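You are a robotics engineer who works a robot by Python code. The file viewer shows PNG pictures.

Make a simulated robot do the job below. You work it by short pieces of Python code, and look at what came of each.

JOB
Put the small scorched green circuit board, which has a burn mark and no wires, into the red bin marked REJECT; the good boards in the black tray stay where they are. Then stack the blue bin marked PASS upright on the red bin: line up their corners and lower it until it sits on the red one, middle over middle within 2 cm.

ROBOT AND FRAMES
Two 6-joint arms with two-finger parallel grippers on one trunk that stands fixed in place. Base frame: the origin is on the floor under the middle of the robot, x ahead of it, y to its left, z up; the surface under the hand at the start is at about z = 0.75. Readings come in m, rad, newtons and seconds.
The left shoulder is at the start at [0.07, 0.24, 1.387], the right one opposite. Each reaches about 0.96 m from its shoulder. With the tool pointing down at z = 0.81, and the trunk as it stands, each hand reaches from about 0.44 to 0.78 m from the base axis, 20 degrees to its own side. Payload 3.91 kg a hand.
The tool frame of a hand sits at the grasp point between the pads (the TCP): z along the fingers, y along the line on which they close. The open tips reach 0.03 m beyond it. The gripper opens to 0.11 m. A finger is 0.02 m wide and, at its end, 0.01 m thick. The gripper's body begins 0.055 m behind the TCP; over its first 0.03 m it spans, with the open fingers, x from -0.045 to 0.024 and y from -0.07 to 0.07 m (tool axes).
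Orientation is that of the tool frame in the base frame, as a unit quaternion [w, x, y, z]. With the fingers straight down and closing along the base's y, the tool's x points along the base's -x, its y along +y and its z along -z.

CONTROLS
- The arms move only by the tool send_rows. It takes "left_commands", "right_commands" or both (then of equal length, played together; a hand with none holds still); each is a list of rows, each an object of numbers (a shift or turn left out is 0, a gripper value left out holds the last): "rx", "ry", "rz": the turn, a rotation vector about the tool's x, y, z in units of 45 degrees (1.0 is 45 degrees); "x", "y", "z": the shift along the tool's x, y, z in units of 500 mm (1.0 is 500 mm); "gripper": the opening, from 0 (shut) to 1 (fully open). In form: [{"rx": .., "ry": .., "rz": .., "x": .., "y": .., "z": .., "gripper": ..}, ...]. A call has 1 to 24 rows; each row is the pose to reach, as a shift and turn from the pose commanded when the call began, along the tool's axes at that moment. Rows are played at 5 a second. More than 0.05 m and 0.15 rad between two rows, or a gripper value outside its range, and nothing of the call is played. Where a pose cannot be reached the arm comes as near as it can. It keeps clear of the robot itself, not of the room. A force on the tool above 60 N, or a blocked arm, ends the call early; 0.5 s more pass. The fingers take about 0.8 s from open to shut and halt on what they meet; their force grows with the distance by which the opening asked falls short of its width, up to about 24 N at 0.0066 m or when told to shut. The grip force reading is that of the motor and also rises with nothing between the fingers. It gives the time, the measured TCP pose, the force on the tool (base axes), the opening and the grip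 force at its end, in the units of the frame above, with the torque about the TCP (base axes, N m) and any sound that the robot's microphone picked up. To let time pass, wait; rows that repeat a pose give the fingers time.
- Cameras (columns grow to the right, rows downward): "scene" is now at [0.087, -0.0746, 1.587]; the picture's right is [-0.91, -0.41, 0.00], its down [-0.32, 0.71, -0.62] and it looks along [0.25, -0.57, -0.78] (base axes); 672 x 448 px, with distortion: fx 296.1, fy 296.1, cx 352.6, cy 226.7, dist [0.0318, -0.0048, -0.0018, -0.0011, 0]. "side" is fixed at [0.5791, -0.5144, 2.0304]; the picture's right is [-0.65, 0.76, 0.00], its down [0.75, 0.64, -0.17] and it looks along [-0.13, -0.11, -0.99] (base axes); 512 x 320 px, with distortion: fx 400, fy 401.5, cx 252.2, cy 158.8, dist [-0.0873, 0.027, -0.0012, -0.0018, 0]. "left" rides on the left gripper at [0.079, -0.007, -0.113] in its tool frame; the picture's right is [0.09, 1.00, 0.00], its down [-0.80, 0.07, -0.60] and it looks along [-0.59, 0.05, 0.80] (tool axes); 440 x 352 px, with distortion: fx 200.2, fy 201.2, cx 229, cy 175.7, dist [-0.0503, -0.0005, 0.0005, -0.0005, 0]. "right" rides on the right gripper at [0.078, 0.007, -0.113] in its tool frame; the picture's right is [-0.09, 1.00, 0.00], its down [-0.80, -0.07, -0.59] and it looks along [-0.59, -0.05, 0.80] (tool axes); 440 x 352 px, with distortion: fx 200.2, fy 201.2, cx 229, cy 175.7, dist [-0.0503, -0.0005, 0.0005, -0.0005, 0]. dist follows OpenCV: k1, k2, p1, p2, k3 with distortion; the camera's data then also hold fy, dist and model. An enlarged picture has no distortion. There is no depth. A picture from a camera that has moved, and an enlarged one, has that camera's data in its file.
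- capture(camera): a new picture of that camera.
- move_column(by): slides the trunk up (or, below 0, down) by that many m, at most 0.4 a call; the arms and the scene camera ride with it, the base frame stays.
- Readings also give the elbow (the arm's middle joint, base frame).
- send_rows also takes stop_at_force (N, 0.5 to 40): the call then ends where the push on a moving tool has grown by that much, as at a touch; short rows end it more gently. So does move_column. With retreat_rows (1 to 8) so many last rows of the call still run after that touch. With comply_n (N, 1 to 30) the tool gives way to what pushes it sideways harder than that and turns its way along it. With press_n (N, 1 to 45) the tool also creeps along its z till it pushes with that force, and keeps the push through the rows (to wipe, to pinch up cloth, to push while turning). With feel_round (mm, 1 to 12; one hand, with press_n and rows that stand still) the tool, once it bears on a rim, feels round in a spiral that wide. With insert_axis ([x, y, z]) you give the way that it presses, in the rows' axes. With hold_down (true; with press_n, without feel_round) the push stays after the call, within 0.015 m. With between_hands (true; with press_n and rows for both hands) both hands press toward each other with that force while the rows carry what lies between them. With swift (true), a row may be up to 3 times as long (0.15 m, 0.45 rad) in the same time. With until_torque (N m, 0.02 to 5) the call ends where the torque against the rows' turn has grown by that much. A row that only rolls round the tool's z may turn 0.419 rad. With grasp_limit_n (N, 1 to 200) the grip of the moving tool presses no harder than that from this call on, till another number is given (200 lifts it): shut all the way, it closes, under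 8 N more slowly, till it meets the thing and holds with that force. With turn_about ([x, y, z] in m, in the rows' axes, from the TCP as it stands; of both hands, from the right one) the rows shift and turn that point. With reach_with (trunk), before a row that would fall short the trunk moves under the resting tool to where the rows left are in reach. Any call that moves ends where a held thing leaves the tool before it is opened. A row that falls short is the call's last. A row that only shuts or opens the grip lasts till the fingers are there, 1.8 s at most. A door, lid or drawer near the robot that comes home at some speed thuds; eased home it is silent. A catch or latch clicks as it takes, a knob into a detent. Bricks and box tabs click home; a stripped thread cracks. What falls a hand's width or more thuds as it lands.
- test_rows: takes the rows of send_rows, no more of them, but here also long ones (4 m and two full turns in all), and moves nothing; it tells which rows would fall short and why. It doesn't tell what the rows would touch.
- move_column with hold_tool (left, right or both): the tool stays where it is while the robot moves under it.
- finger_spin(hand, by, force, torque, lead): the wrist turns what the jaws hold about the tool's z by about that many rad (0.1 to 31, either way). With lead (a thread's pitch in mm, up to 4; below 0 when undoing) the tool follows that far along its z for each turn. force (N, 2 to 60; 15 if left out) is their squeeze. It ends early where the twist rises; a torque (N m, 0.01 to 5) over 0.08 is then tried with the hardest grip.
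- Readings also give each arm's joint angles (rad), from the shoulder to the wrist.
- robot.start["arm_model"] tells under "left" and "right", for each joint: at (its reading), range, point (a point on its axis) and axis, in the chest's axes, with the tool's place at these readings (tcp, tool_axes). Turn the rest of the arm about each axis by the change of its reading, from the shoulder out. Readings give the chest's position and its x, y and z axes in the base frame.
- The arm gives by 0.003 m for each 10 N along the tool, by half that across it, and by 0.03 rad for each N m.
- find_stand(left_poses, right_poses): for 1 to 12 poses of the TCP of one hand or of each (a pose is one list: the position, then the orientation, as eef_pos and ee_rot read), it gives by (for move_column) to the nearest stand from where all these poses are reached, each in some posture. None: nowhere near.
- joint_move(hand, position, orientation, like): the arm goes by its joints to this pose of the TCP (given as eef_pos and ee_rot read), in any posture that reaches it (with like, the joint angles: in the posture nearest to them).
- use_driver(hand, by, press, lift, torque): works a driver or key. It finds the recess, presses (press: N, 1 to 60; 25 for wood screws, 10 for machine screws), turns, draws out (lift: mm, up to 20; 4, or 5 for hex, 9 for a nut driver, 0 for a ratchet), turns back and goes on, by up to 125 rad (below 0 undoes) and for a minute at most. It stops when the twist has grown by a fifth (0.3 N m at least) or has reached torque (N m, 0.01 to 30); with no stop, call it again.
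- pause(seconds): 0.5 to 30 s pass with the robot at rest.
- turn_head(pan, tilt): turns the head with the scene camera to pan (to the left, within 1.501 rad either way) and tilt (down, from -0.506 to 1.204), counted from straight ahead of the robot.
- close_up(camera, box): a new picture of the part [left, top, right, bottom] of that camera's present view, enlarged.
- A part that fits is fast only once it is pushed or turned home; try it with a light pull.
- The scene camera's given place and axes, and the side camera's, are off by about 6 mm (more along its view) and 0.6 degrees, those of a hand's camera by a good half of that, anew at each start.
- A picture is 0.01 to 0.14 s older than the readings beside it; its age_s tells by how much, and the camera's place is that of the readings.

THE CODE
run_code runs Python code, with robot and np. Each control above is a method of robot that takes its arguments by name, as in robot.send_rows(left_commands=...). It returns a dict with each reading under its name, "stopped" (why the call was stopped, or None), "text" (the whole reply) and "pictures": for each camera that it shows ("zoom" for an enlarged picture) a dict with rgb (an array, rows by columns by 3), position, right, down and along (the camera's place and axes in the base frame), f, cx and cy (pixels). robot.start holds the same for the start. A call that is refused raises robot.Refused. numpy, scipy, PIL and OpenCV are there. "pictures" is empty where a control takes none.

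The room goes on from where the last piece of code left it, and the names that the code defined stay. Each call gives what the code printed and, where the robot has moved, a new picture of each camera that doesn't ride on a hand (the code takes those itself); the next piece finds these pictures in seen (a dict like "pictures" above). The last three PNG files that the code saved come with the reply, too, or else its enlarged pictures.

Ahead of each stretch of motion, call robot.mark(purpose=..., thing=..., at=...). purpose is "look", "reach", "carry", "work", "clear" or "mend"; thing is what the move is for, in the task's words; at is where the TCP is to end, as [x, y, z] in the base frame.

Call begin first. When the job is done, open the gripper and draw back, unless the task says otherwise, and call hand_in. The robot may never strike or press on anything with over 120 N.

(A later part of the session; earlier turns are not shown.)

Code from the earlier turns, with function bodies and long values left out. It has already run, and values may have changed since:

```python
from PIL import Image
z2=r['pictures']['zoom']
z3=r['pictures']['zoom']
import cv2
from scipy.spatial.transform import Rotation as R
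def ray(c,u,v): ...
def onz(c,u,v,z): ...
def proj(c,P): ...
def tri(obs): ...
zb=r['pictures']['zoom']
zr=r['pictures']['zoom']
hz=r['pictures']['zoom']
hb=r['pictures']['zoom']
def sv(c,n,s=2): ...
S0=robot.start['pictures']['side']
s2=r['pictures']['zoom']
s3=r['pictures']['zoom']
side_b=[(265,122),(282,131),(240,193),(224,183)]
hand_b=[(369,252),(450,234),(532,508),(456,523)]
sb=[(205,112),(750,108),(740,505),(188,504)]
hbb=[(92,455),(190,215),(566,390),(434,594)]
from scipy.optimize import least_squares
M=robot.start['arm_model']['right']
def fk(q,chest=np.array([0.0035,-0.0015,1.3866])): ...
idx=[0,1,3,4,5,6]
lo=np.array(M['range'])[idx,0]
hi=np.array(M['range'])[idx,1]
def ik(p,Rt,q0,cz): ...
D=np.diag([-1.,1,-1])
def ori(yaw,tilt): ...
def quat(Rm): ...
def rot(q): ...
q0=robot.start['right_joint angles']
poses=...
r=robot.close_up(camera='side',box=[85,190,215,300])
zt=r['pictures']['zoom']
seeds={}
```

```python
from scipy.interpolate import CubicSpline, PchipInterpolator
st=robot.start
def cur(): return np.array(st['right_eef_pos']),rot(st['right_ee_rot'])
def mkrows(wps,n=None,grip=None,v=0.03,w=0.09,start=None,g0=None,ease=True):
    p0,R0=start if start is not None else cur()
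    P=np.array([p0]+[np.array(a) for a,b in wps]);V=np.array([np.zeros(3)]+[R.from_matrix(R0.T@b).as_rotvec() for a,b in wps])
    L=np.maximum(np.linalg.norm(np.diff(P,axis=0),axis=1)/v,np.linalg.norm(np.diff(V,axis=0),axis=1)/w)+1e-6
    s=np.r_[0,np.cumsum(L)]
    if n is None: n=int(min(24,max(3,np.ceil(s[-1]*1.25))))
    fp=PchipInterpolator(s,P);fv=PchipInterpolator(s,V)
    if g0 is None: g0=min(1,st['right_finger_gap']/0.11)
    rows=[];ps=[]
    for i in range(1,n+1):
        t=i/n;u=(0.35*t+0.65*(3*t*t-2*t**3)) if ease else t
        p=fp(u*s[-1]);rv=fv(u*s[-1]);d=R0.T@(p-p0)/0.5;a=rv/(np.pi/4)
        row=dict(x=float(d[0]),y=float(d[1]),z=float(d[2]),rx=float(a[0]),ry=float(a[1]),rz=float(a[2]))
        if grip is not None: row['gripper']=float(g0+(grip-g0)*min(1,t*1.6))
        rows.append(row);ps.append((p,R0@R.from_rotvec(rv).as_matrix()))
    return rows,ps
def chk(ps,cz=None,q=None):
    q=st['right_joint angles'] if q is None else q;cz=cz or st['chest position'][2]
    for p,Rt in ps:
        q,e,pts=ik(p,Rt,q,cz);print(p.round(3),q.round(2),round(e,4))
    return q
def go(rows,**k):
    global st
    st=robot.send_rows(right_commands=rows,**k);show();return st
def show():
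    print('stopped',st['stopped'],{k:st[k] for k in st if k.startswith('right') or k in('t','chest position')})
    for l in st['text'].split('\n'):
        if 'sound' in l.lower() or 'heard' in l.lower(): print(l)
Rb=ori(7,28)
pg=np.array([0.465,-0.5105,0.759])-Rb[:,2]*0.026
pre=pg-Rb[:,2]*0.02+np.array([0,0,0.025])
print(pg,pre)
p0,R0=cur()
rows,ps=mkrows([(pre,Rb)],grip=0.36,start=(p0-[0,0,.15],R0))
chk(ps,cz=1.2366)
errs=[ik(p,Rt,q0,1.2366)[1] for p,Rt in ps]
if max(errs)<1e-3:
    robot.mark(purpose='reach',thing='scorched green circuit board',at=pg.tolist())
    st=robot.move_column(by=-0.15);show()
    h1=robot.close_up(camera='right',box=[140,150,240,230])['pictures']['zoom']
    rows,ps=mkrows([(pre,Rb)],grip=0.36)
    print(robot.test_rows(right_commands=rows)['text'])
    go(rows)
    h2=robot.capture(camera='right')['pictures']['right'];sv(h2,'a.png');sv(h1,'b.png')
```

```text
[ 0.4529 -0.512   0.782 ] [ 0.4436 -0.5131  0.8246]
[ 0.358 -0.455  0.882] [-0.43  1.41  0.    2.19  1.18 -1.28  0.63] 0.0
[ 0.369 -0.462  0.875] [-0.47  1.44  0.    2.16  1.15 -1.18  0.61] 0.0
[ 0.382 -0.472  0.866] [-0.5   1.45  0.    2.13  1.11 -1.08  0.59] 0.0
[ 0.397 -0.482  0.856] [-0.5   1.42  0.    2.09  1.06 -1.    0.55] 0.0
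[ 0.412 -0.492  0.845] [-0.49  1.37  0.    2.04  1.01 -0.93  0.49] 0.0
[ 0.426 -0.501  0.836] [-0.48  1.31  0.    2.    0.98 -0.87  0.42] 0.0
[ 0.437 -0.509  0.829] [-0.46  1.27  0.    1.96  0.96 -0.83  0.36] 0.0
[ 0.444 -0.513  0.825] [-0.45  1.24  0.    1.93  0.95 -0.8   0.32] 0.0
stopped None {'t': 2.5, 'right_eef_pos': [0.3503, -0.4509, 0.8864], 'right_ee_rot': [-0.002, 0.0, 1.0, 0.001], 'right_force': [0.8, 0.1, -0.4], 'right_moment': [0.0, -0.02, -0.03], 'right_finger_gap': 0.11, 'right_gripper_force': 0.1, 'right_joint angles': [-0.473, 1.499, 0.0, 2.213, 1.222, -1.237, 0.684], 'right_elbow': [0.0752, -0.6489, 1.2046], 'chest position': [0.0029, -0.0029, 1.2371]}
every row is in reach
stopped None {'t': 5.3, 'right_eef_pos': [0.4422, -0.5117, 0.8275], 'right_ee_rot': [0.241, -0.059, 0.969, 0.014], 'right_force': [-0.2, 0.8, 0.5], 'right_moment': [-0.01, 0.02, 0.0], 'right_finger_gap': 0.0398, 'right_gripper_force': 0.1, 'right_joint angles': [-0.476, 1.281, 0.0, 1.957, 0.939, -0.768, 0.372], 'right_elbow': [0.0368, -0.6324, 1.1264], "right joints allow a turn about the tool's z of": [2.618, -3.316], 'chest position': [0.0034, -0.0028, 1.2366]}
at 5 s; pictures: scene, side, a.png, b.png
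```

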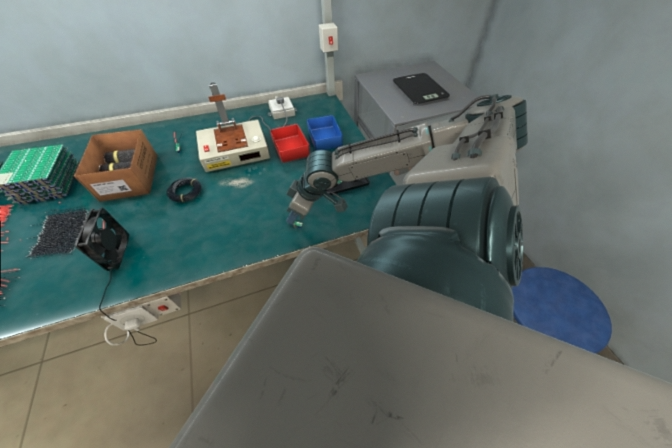

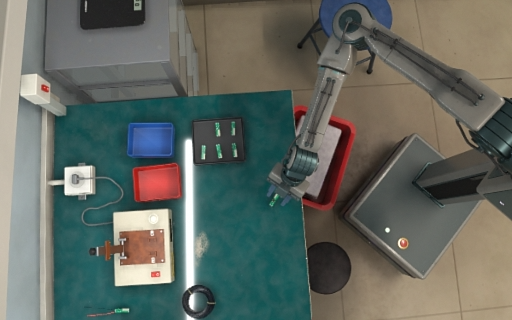

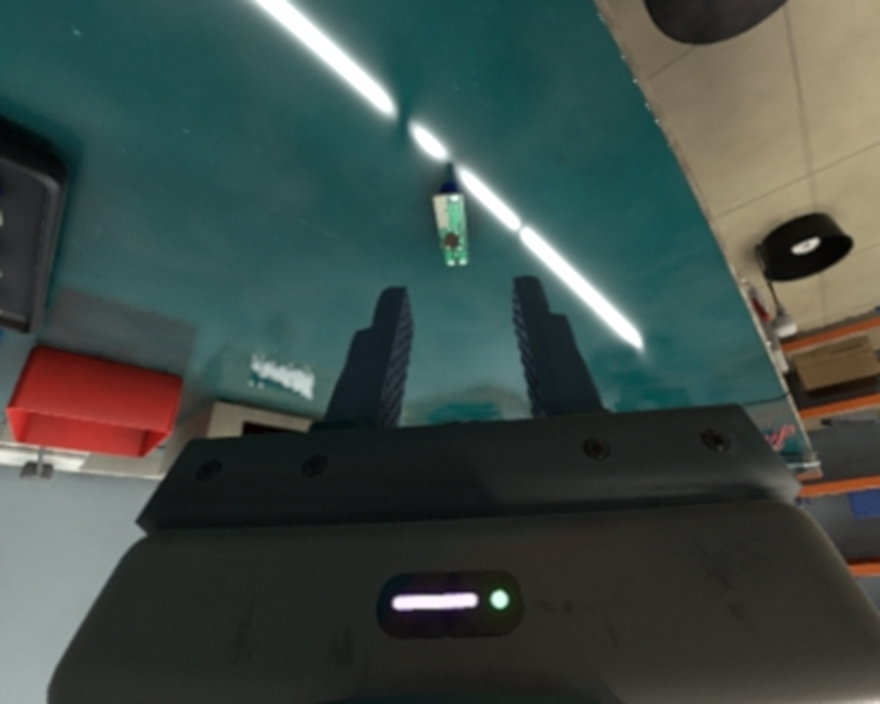

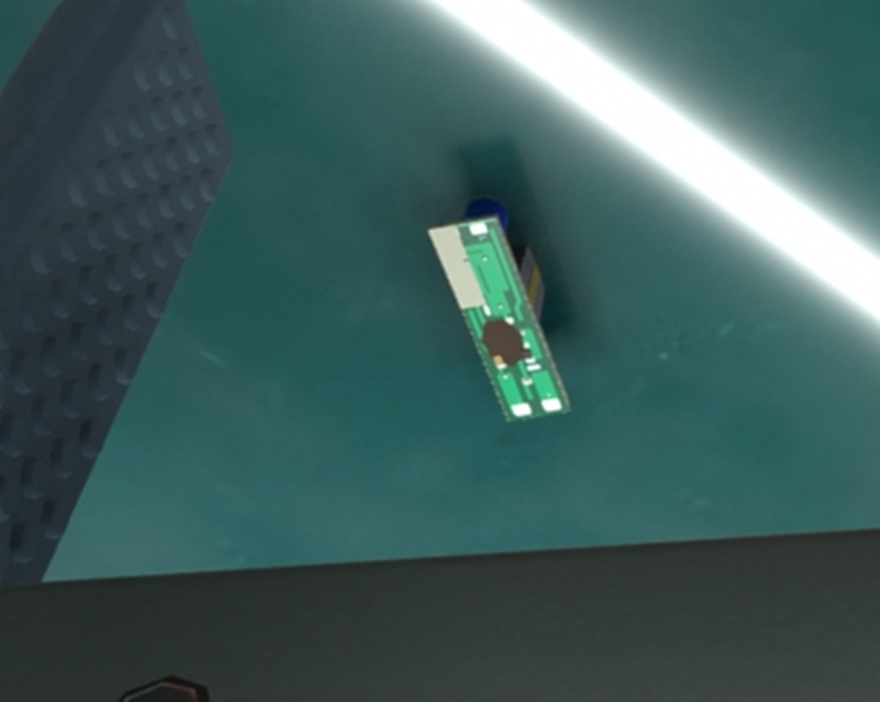

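```python
r=robot.close_up(camera='right',box=[180,80,280,160]); h2z=r['pictures']['zoom']; print(r['text'])
s4=robot.close_up(camera='scene',box=[262,108,352,168])['pictures']['zoom']
h2r=robot.close_up(camera='right',box=[0,160,100,240])['pictures']['zoom']
sv(h2z,'a.png');sv(s4,'b.png',2);sv(h2r,'c.png')
print(h2z['position'],h2['position'])
```

```text
4.32 times; it has an f, cx and cy of its own
[ 0.323  -0.519   0.8908] [ 0.323  -0.519   0.8908]
at 5 s; pictures: a.png, b.png, c.png
```

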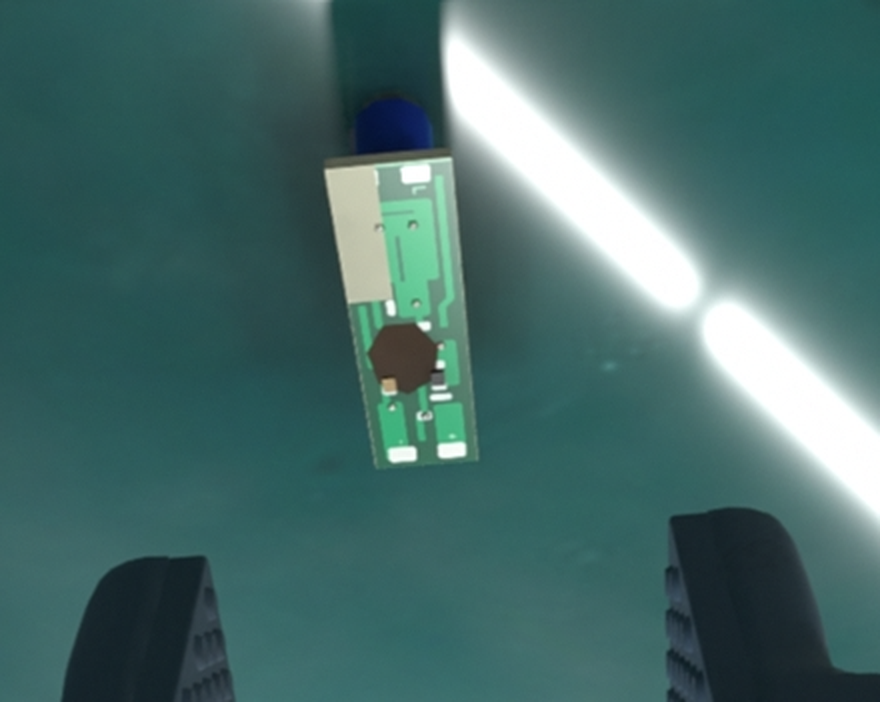

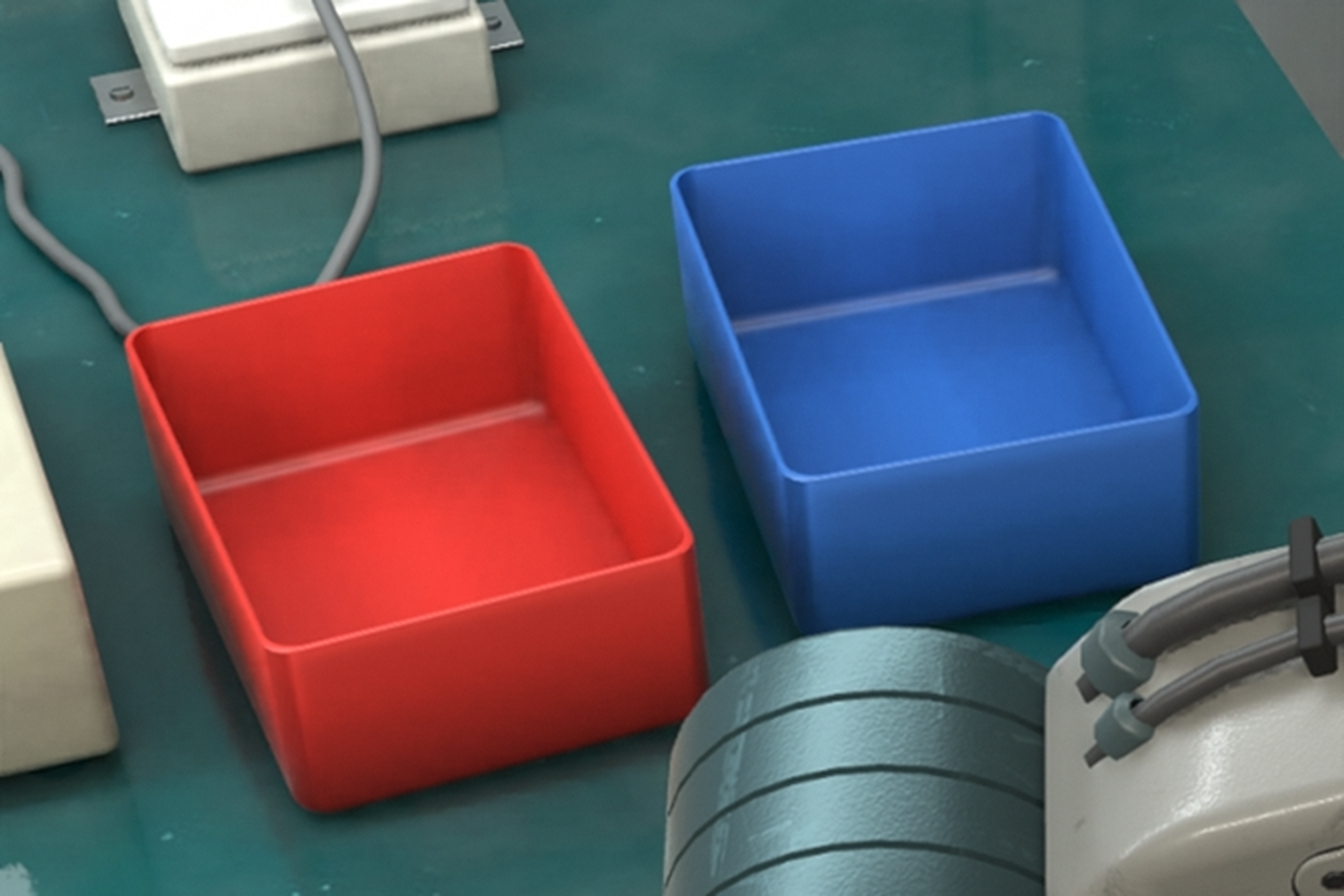

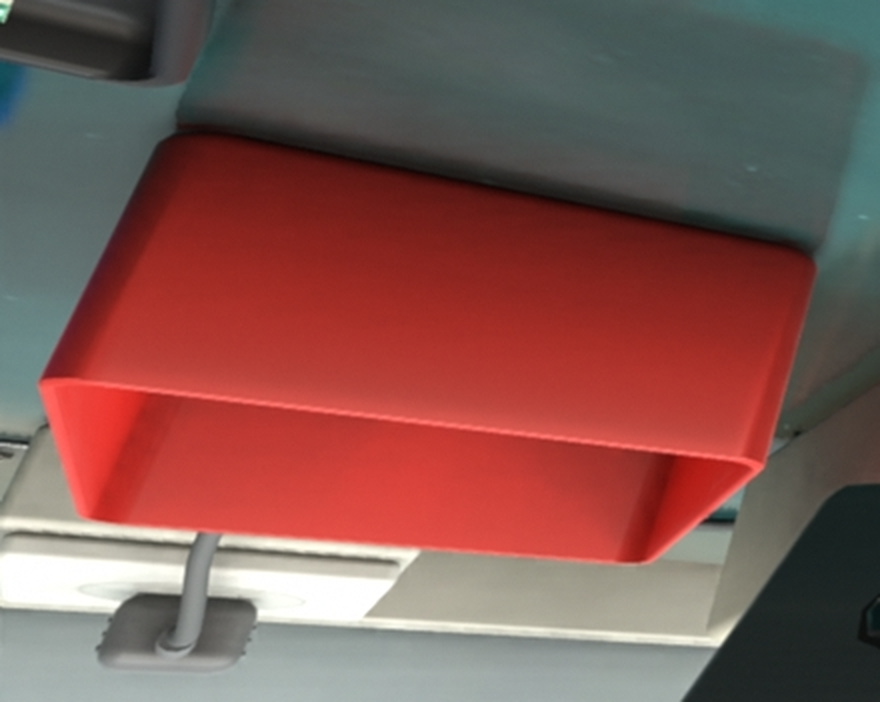

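```python
def px(u,v,s=2): return ((u+.5)/s-.5,(v+.5)/s-.5)
b1=[(429,231),(497,218),(570,412),(508,421)]
b2=[(325,168),(452,157),(479,460),(376,469)]
for a,b,c in zip(hand_b,b1,b2):
    print(tri([(hz,*px(*a)),(h1,*px(*b)),(h2z,*px(*c))]))
p0,R0=cur()
for y in(-.0199,.0199):
    for x in (0.01,0.007,0):
        print(x,y,proj(h2z,p0+R0@np.array([x,y,0.03]))*2)
# marks on the table
print('spot',tri([(hz,*px(643,456)),(h1,*px(663,356)),(h2z,*px(608,365))]))
print('dark',tri([(hz,*px(449,577)),(h1,*px(505,437)),(h2z,*px(328,463))]))
```

```text
(array([ 0.4414, -0.5184,  0.7641]), [0.00031373954467495255, 4.1524712865676426e-05, 0.0003477679738787844])
(array([ 0.4397, -0.5065,  0.7643]), [0.0003645069619924993, 0.0001091146481519211, 0.0004651623377948396])
(array([ 0.4836, -0.5011,  0.7649]), [0.00040213564674480997, 0.0002948751153571191, 0.0004146811218080569])
(array([ 0.4852, -0.5129,  0.7647]), [0.00042095932565872177, 0.00045401511258708673, 0.0005971596562514317])
0.01 -0.0199 [[193.8286 502.7783]]
0.007 -0.0199 [[199.4534 533.1788]]
0 -0.0199 [[212.093  601.4926]]
0.01 0.0199 [[640.6928 466.0845]]
0.007 0.0199 [[641.2406 497.3182]]
0 0.0199 [[642.471  567.4688]]
spot (array([ 0.4838, -0.4849,  0.7508]), [0.0003209483242408566, 0.0002661758720719372, 0.00032662130540502156])
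dark (array([ 0.5026, -0.5184,  0.7501]), [0.0006725371319338139, 0.0006094291606527349, 0.0007046661489219172])
at 5 s; pictures: none, as the robot has not moved
```

```python
Rb=ori(7.2,28)
pg=np.array([0.4495,-0.5125,0.7855])
robot.mark(purpose='reach',thing='scorched green circuit board',at=pg.tolist())
rows,ps=mkrows([(pg,Rb)],n=5)
go(rows,stop_at_force=6)
if st['stopped'] is None and abs(st['right_eef_pos'][2]-0.785)<0.0035:
    go([dict(gripper=0.0)]*2,grasp_limit_n=14)
    print(st['text'])
h3=robot.close_up(camera='right',box=[170,100,290,196])['pictures']['zoom'];sv(h3,'a.png')
s5=robot.close_up(camera='scene',box=[265,195,340,245])['pictures']['zoom'];sv(s5,'b.png',1.5)
```

```text
stopped None {'t': 7.5, 'right_eef_pos': [0.4491, -0.5126, 0.7847], 'right_ee_rot': [0.241, -0.059, 0.969, 0.014], 'right_force': [-1.0, 0.9, 0.9], 'right_moment': [-0.03, 0.01, -0.01], 'right_finger_gap': 0.0398, 'right_gripper_force': 0.1, 'right_joint angles': [-0.365, 1.054, 0.0, 1.866, 0.892, -0.876, 0.176], 'right_elbow': [0.0153, -0.5923, 1.0424], "right joints allow a turn about the tool's z of": [2.793, -3.142], 'chest position': [0.0034, -0.0027, 1.2366]}
stopped None {'t': 9.4, 'right_eef_pos': [0.4494, -0.5131, 0.7848], 'right_ee_rot': [0.243, -0.063, 0.968, 0.018], 'right_force': [0.8, -0.3, -0.1], 'right_mean force': [-0.18, -0.05, 0.25], 'right_moment': [-0.01, 0.01, -0.01], 'right_finger_gap': 0.0106, 'right_gripper_force': 12.2, 'right_joint angles': [-0.368, 1.058, 0.0, 1.862, 0.904, -0.867, 0.166], 'right_elbow': [0.0155, -0.5972, 1.0411], "right joints allow a turn about the tool's z of": [2.793, -3.142], 'chest position': [0.0034, -0.0027, 1.2366]}
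t: 9.4
left_eef_pos: [0.7235, 0.2396, 0.8521]
left_ee_rot: [-0.001, 0.0, 1.0, 0.001]
left_force: [-1.1, -0.5, -0.2]
left_mean force: [0.06, -0.13, 0.08]
left_moment: [-0.01, -0.03, 0.01]
left_finger_gap: 0.1099
left_gripper_force: 0.0
left_joint angles: [0.777, 0.0, 0.0, 1.087, -0.002, -1.864, 0.0]
left_elbow: [0.3723, 0.2387, 0.9616]
right_eef_pos: [0.4494, -0.5131, 0.7848]
right_ee_rot: [0.243, -0.063, 0.968, 0.018]
right_force: [0.8, -0.3, -0.1]
right_mean force: [-0.18, -0.05, 0.25]
right_moment: [-0.01, 0.01, -0.01]
right_finger_gap: 0.0106
right_gripper_force: 12.2
right_joint angles: [-0.368, 1.058, 0.0, 1.862, 0.904, -0.867, 0.166]
right_elbow: [0.0155, -0.5972, 1.0411]
right joints allow a turn about the tool's z of: [2.793, -3.142]
trunk travel left (down, up): [-0.732, 0.208]
chest position: [0.0034, -0.0027, 1.2366]
chest axes: [[1.0, 0.0, -0.0027], [0.0, 1.0, 0.0013], [0.0027, -0.0013, 1.0]]
head pan, tilt: [-1.148, 0.897]
at 9 s; pictures: scene, side, a.png, b.png
```

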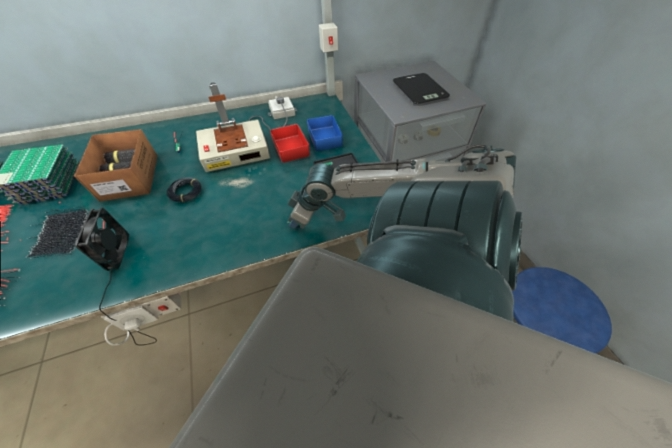

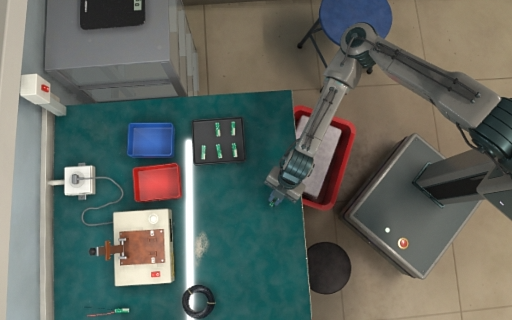

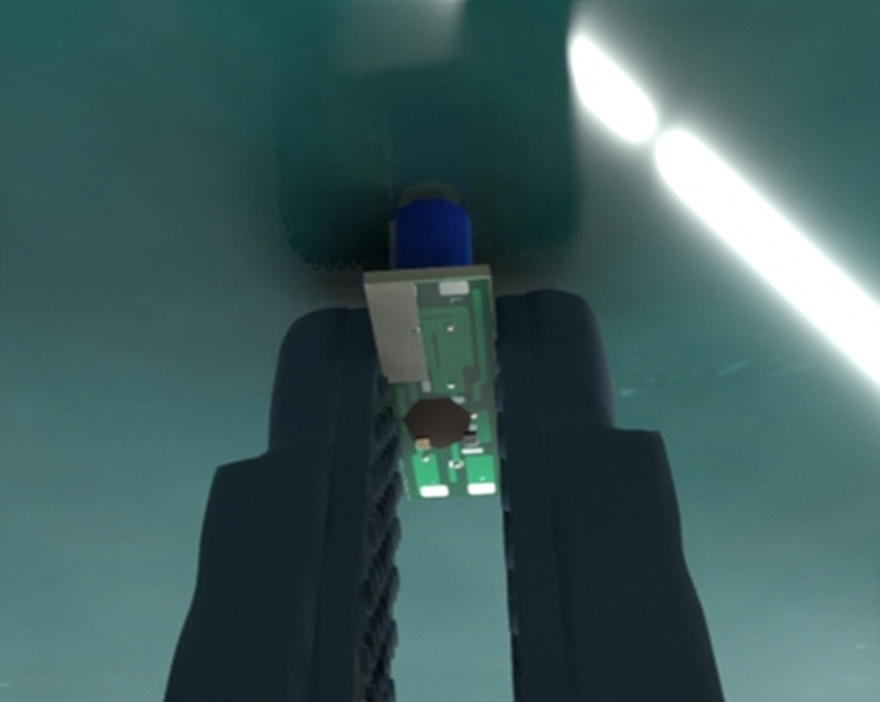

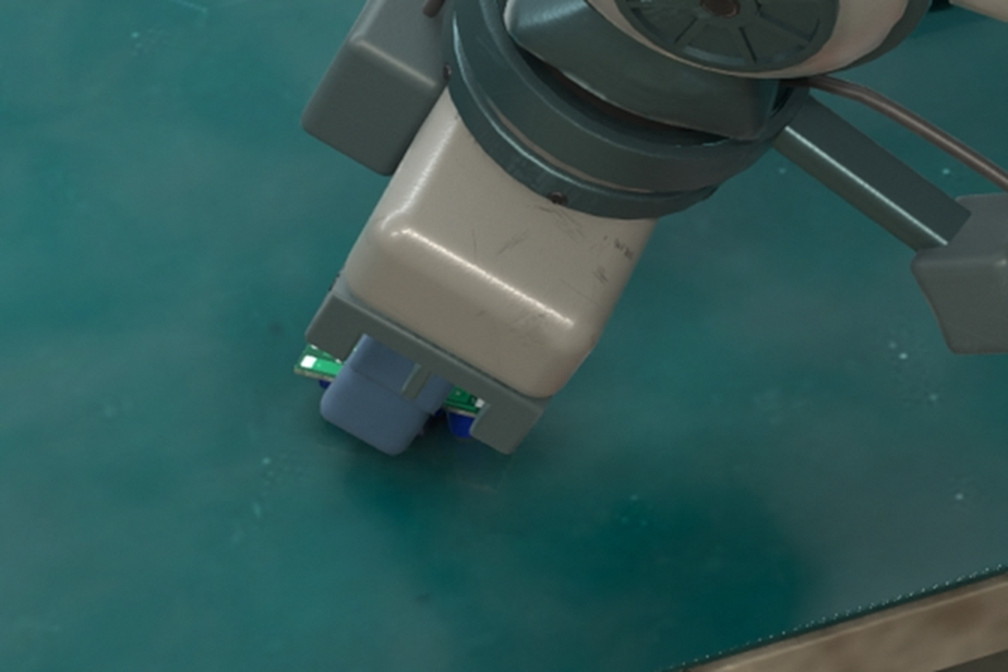

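```python
for uv in [(45,382),(763,467),(85,515),(645,562)]: print(onz(h2r,*px(*uv),0.80))
Rr=ori(-42.8,28)
pr=np.array([0.650,-0.809,0.789])
p0,R0=cur()
wps=[(p0+[0.006,-0.008,0.045],ori(5,28)),(np.array([0.54,-0.645,0.885]),ori(-18,28)),(np.array([pr[0],pr[1],0.895]),Rr)]
rows,ps=mkrows(wps,v=0.028)
chk(ps)
t=robot.test_rows(right_commands=rows)['text'];print(t)
if 'every row' in t:
    robot.mark(purpose='carry',thing='scorched green circuit board into the red bin marked REJECT',at=pr.tolist())
    go(rows)
    h4=robot.capture(camera='right')['pictures']['right'];sv(h4,'a.png',2.5)
    h4z=robot.close_up(camera='right',box=[130,30,310,174])['pictures']['zoom'];sv(h4z,'b.png')
    h4b=robot.close_up(camera='right',box=[20,50,180,178])['pictures']['zoom'];sv(h4b,'c.png')
```

```text
[ 0.5904 -0.8242  0.8   ]
[ 0.6604 -0.7444  0.8   ]
[ 0.6856 -0.9095  0.8   ]
[ 0.7559 -0.8326  0.8   ]
[ 0.45  -0.514  0.796] [-0.37  1.08  0.    1.87  0.92 -0.87  0.18] 0.0
[ 0.452 -0.516  0.81 ] [-0.38  1.13  0.    1.89  0.94 -0.86  0.23] 0.0
[ 0.454 -0.52   0.826] [-0.39  1.19  0.    1.91  0.95 -0.85  0.29] 0.0
[ 0.459 -0.526  0.837] [-0.39  1.23  0.    1.91  0.96 -0.84  0.34] 0.0
[ 0.467 -0.538  0.848] [-0.37  1.26  0.    1.9   0.98 -0.85  0.38] 0.0
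[ 0.479 -0.555  0.859] [-0.33  1.26  0.    1.86  1.   -0.89  0.41] 0.0
[ 0.495 -0.578  0.869] [-0.25  1.24  0.    1.8   1.   -0.95  0.41] 0.0
[ 0.512 -0.604  0.877] [-0.15  1.18  0.    1.73  0.99 -1.03  0.39] 0.0
[ 0.53  -0.63   0.883] [-0.04  1.13  0.    1.64  0.96 -1.1   0.37] 0.0
[ 0.545 -0.653  0.886] [ 0.06  1.07  0.    1.55  0.91 -1.16  0.35] 0.0
[ 0.561 -0.676  0.888] [ 0.15  1.02  0.    1.46  0.86 -1.2   0.33] 0.0
[ 0.576 -0.698  0.89 ] [ 0.25  0.98  0.    1.37  0.81 -1.24  0.31] 0.0
[ 0.59  -0.719  0.892] [ 0.34  0.94  0.    1.26  0.75 -1.25  0.28] 0.0
[ 0.604 -0.739  0.893] [ 0.43  0.9   0.    1.15  0.69 -1.26  0.26] 0.0
[ 0.616 -0.758  0.894] [ 0.52  0.87  0.    1.04  0.63 -1.25  0.23] 0.0
[ 0.627 -0.775  0.895] [ 0.61  0.85  0.    0.93  0.57 -1.23  0.21] 0.0
[ 0.637 -0.789  0.895] [ 0.7   0.82  0.    0.82  0.52 -1.2   0.18] 0.0
[ 0.645 -0.801  0.895] [ 0.77  0.81  0.    0.72  0.47 -1.17  0.16] 0.0
[ 0.65  -0.809  0.895] [ 0.83  0.79  0.    0.63  0.43 -1.14  0.14] 0.0
every row is in reach
stopped None {'t': 14.4, 'right_eef_pos': [0.6473, -0.8096, 0.8948], 'right_ee_rot': [0.227, 0.355, 0.903, -0.088], 'right_force': [-0.5, 0.1, 0.0], 'right_moment': [-0.02, -0.02, 0.0], 'right_finger_gap': 0.0106, 'right_gripper_force': 12.2, 'right_joint angles': [0.794, 0.81, 0.0, 0.696, 0.459, -1.166, 0.169], 'right_elbow': [0.2851, -0.5357, 1.0559], "right joints allow a turn about the tool's z of": [2.793, -3.142], 'chest position': [0.0042, -0.0021, 1.2367]}
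at 14 s; pictures: scene, side, a.png, b.png, c.png
```

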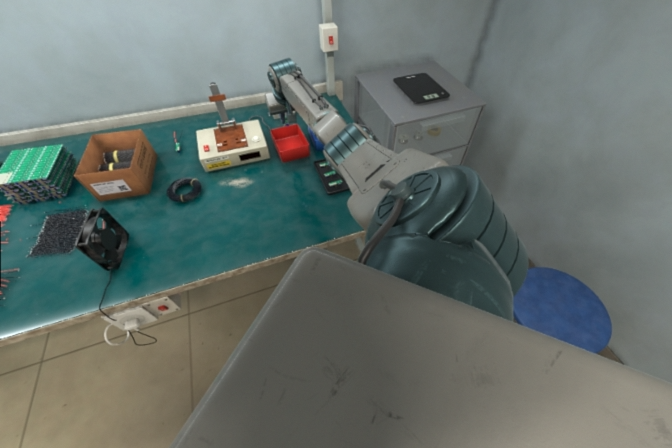

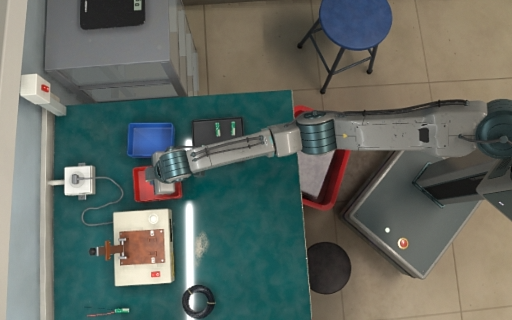

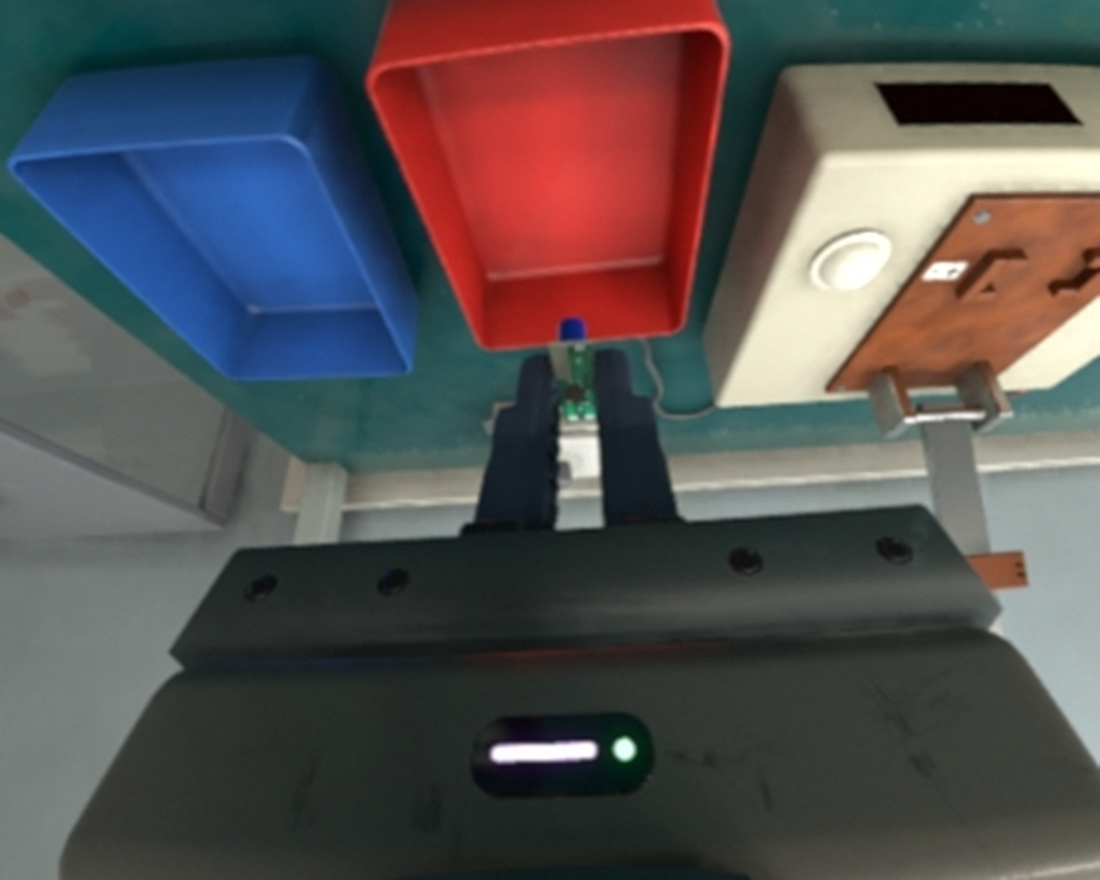

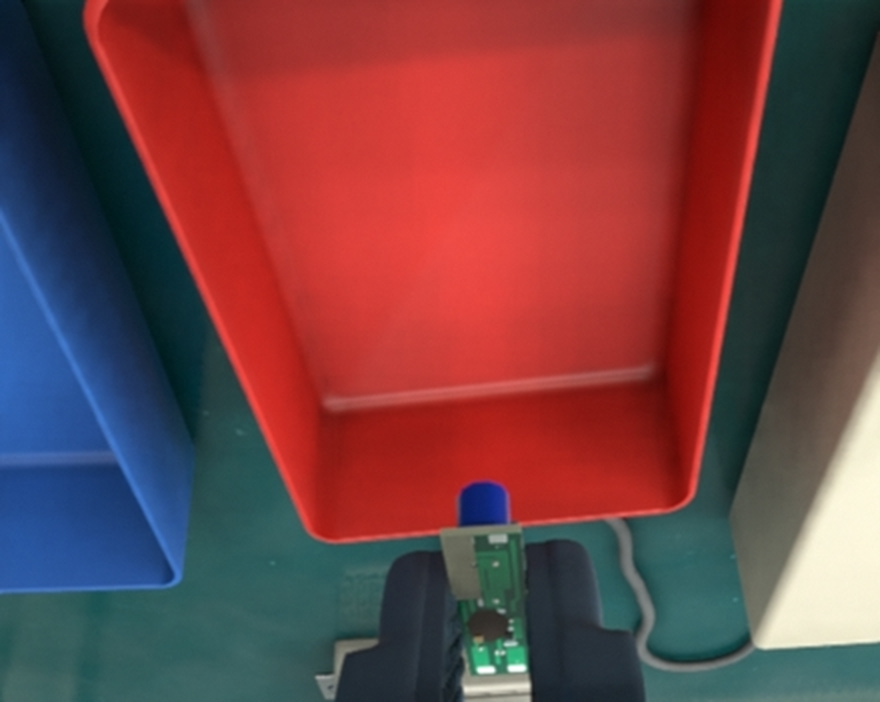

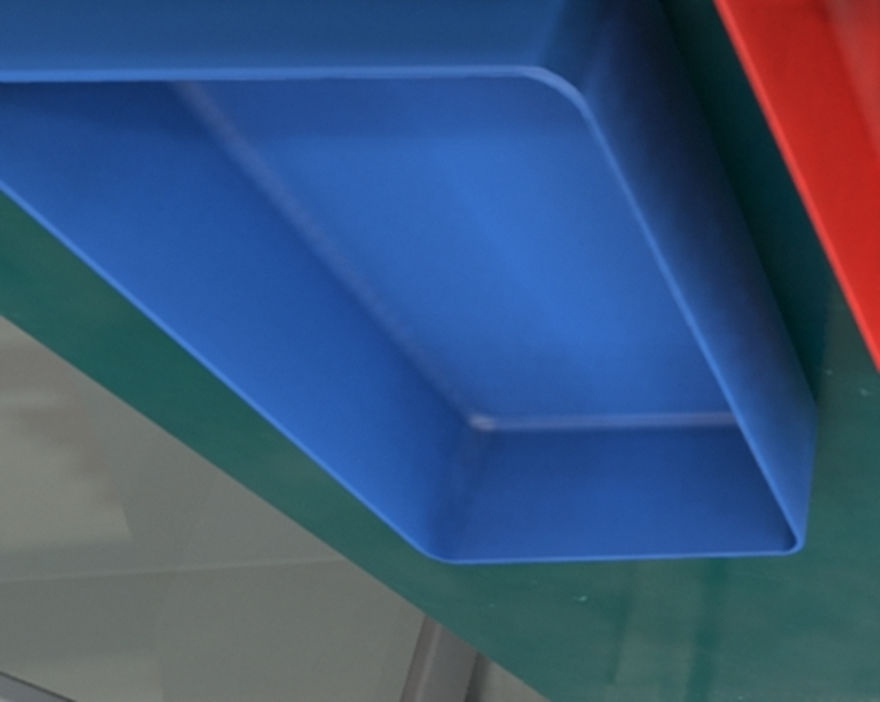

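```python
h4r=robot.close_up(camera='right',box=[125,0,315,152])['pictures']['zoom']
h4c=robot.close_up(camera='right',box=[0,10,200,170])['pictures']['zoom']
h4d=robot.close_up(camera='right',box=[0,20,100,100])['pictures']['zoom']
def ortho(c,cen,yaw,z,W=0.18,H=0.14,res=0.0002,rect=(0.14,0.105)):
    a=np.radians(yaw);u=np.array([np.cos(a),np.sin(a),0]);v=np.array([-np.sin(a),np.cos(a),0])
    nx,ny=int(round(W/res)),int(round(H/res))
    X,Y=np.meshgrid((np.arange(nx)-nx/2)*res,-(np.arange(ny)-ny/2)*res)
    P=np.array([cen[0],cen[1],z])+X[...,None]*u+Y[...,None]*v-c['position']
    x=P@c['right']/(P@c['along']);y=P@c['down']/(P@c['along'])
    if c.get('dist') is not None:
        k1,k2,p1,p2,_=c['dist'];r2=x*x+y*y;k=1+k1*r2+k2*r2*r2
        x,y=x*k+2*p1*x*y+p2*(r2+2*x*x),y*k+p1*(r2+2*y*y)+2*p2*x*y
    im=cv2.remap(np.ascontiguousarray(c['rgb']),(x*c['f']+c['cx']).astype('f4'),(y*c.get('fy',c['f'])+c['cy']).astype('f4'),cv2.INTER_CUBIC)
    if rect: cv2.rectangle(im,(int(nx/2-rect[0]/2/res),int(ny/2-rect[1]/2/res)),(int(nx/2+rect[0]/2/res),int(ny/2+rect[1]/2/res)),(255,255,0),1)
    return im
rc=(0.665,-0.8225);bc=(0.580,-0.930)
Image.fromarray(np.vstack([np.hstack([ortho(h4,rc,-42.8,.8,res=.00025),ortho(h4r,rc,-42.8,.8,res=.00025)]),np.hstack([ortho(zr,rc,-42.8,.8,res=.00025),ortho(s4,rc,-42.8,.8,res=.00025)])])).save('a.png')
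Image.fromarray(np.vstack([np.hstack([ortho(h4,bc,-49,.8,res=.00025),ortho(hb,bc,-49,.8,res=.00025)]),np.hstack([ortho(zb,bc,-49,.8,res=.00025),ortho(s4,bc,-49,.8,res=.00025)])])).save('b.png')
```

```text
at 14 s; pictures: a.png, b.png
```

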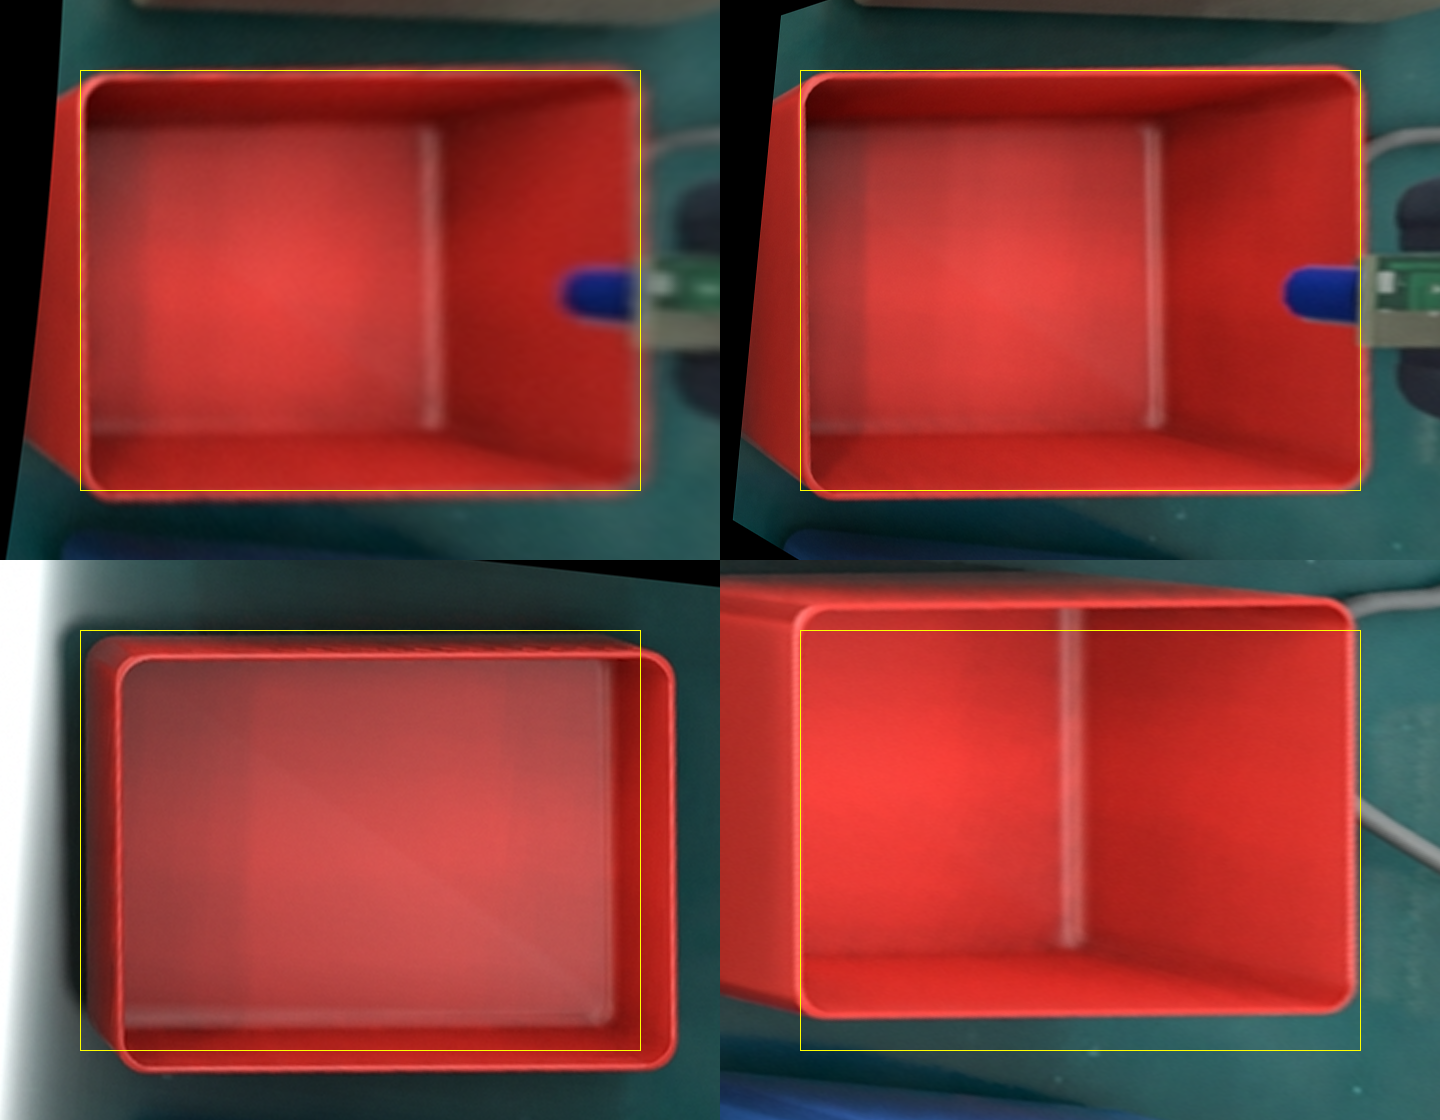

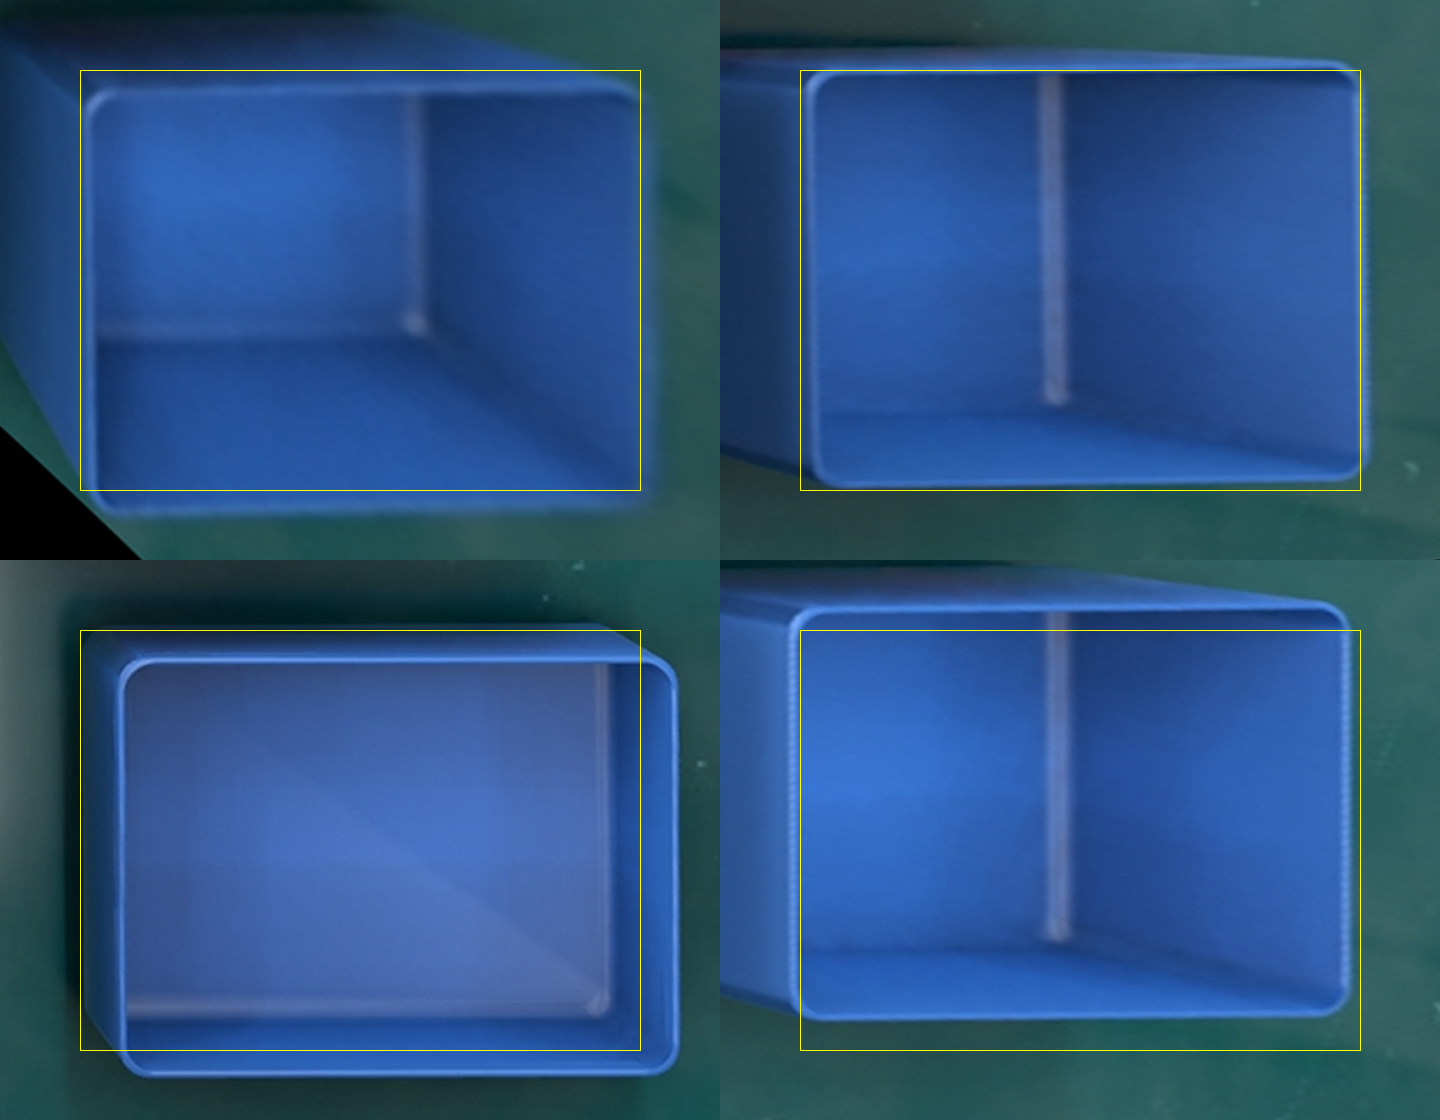

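```python
robot.mark(purpose='carry',thing='scorched green circuit board into the red bin marked REJECT',at=[0.649,-0.809,0.787])
st=robot.move_column(by=-0.10);show()
p0,R0=cur()
if st['stopped'] is None:
    rows,ps=mkrows([(np.array([p0[0],p0[1],0.7868]),R0)],n=4,ease=False)
    go(rows,stop_at_force=2.5)
h5=robot.close_up(camera='right',box=[130,70,310,214])['pictures']['zoom'];sv(h5,'a.png')
```

```text
stopped None {'t': 16.3, 'right_eef_pos': [0.6483, -0.8081, 0.7974], 'right_ee_rot': [0.227, 0.355, 0.903, -0.088], 'right_force': [-0.9, 0.6, -0.2], 'right_moment': [-0.04, -0.01, -0.01], 'right_finger_gap': 0.0106, 'right_gripper_force': 12.7, 'right_joint angles': [0.792, 0.812, 0.0, 0.703, 0.459, -1.171, 0.173], 'right_elbow': [0.2832, -0.5383, 0.9528], 'chest position': [0.0044, -0.0019, 1.1362]}
stopped stopped in row 4 (right hand): the force on the tool changed by as much as was asked; the commanded pose now lies on the row's line, as far along as the tool got {'t': 17.8, 'right_eef_pos': [0.6497, -0.8085, 0.7884], 'right_ee_rot': [0.227, 0.355, 0.903, -0.088], 'right_force': [0.3, 0.0, 1.4], 'right_moment': [-0.01, 0.0, -0.02], 'right_finger_gap': 0.0106, 'right_gripper_force': 12.2, 'right_joint angles': [0.791, 0.805, 0.0, 0.684, 0.457, -1.152, 0.168], 'right_elbow': [0.2875, -0.5366, 0.9497], "right joints allow a turn about the tool's z of": [2.793, -3.142], 'chest position': [0.0047, -0.0019, 1.1362]}
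at 18 s; pictures: scene, side, a.png
```

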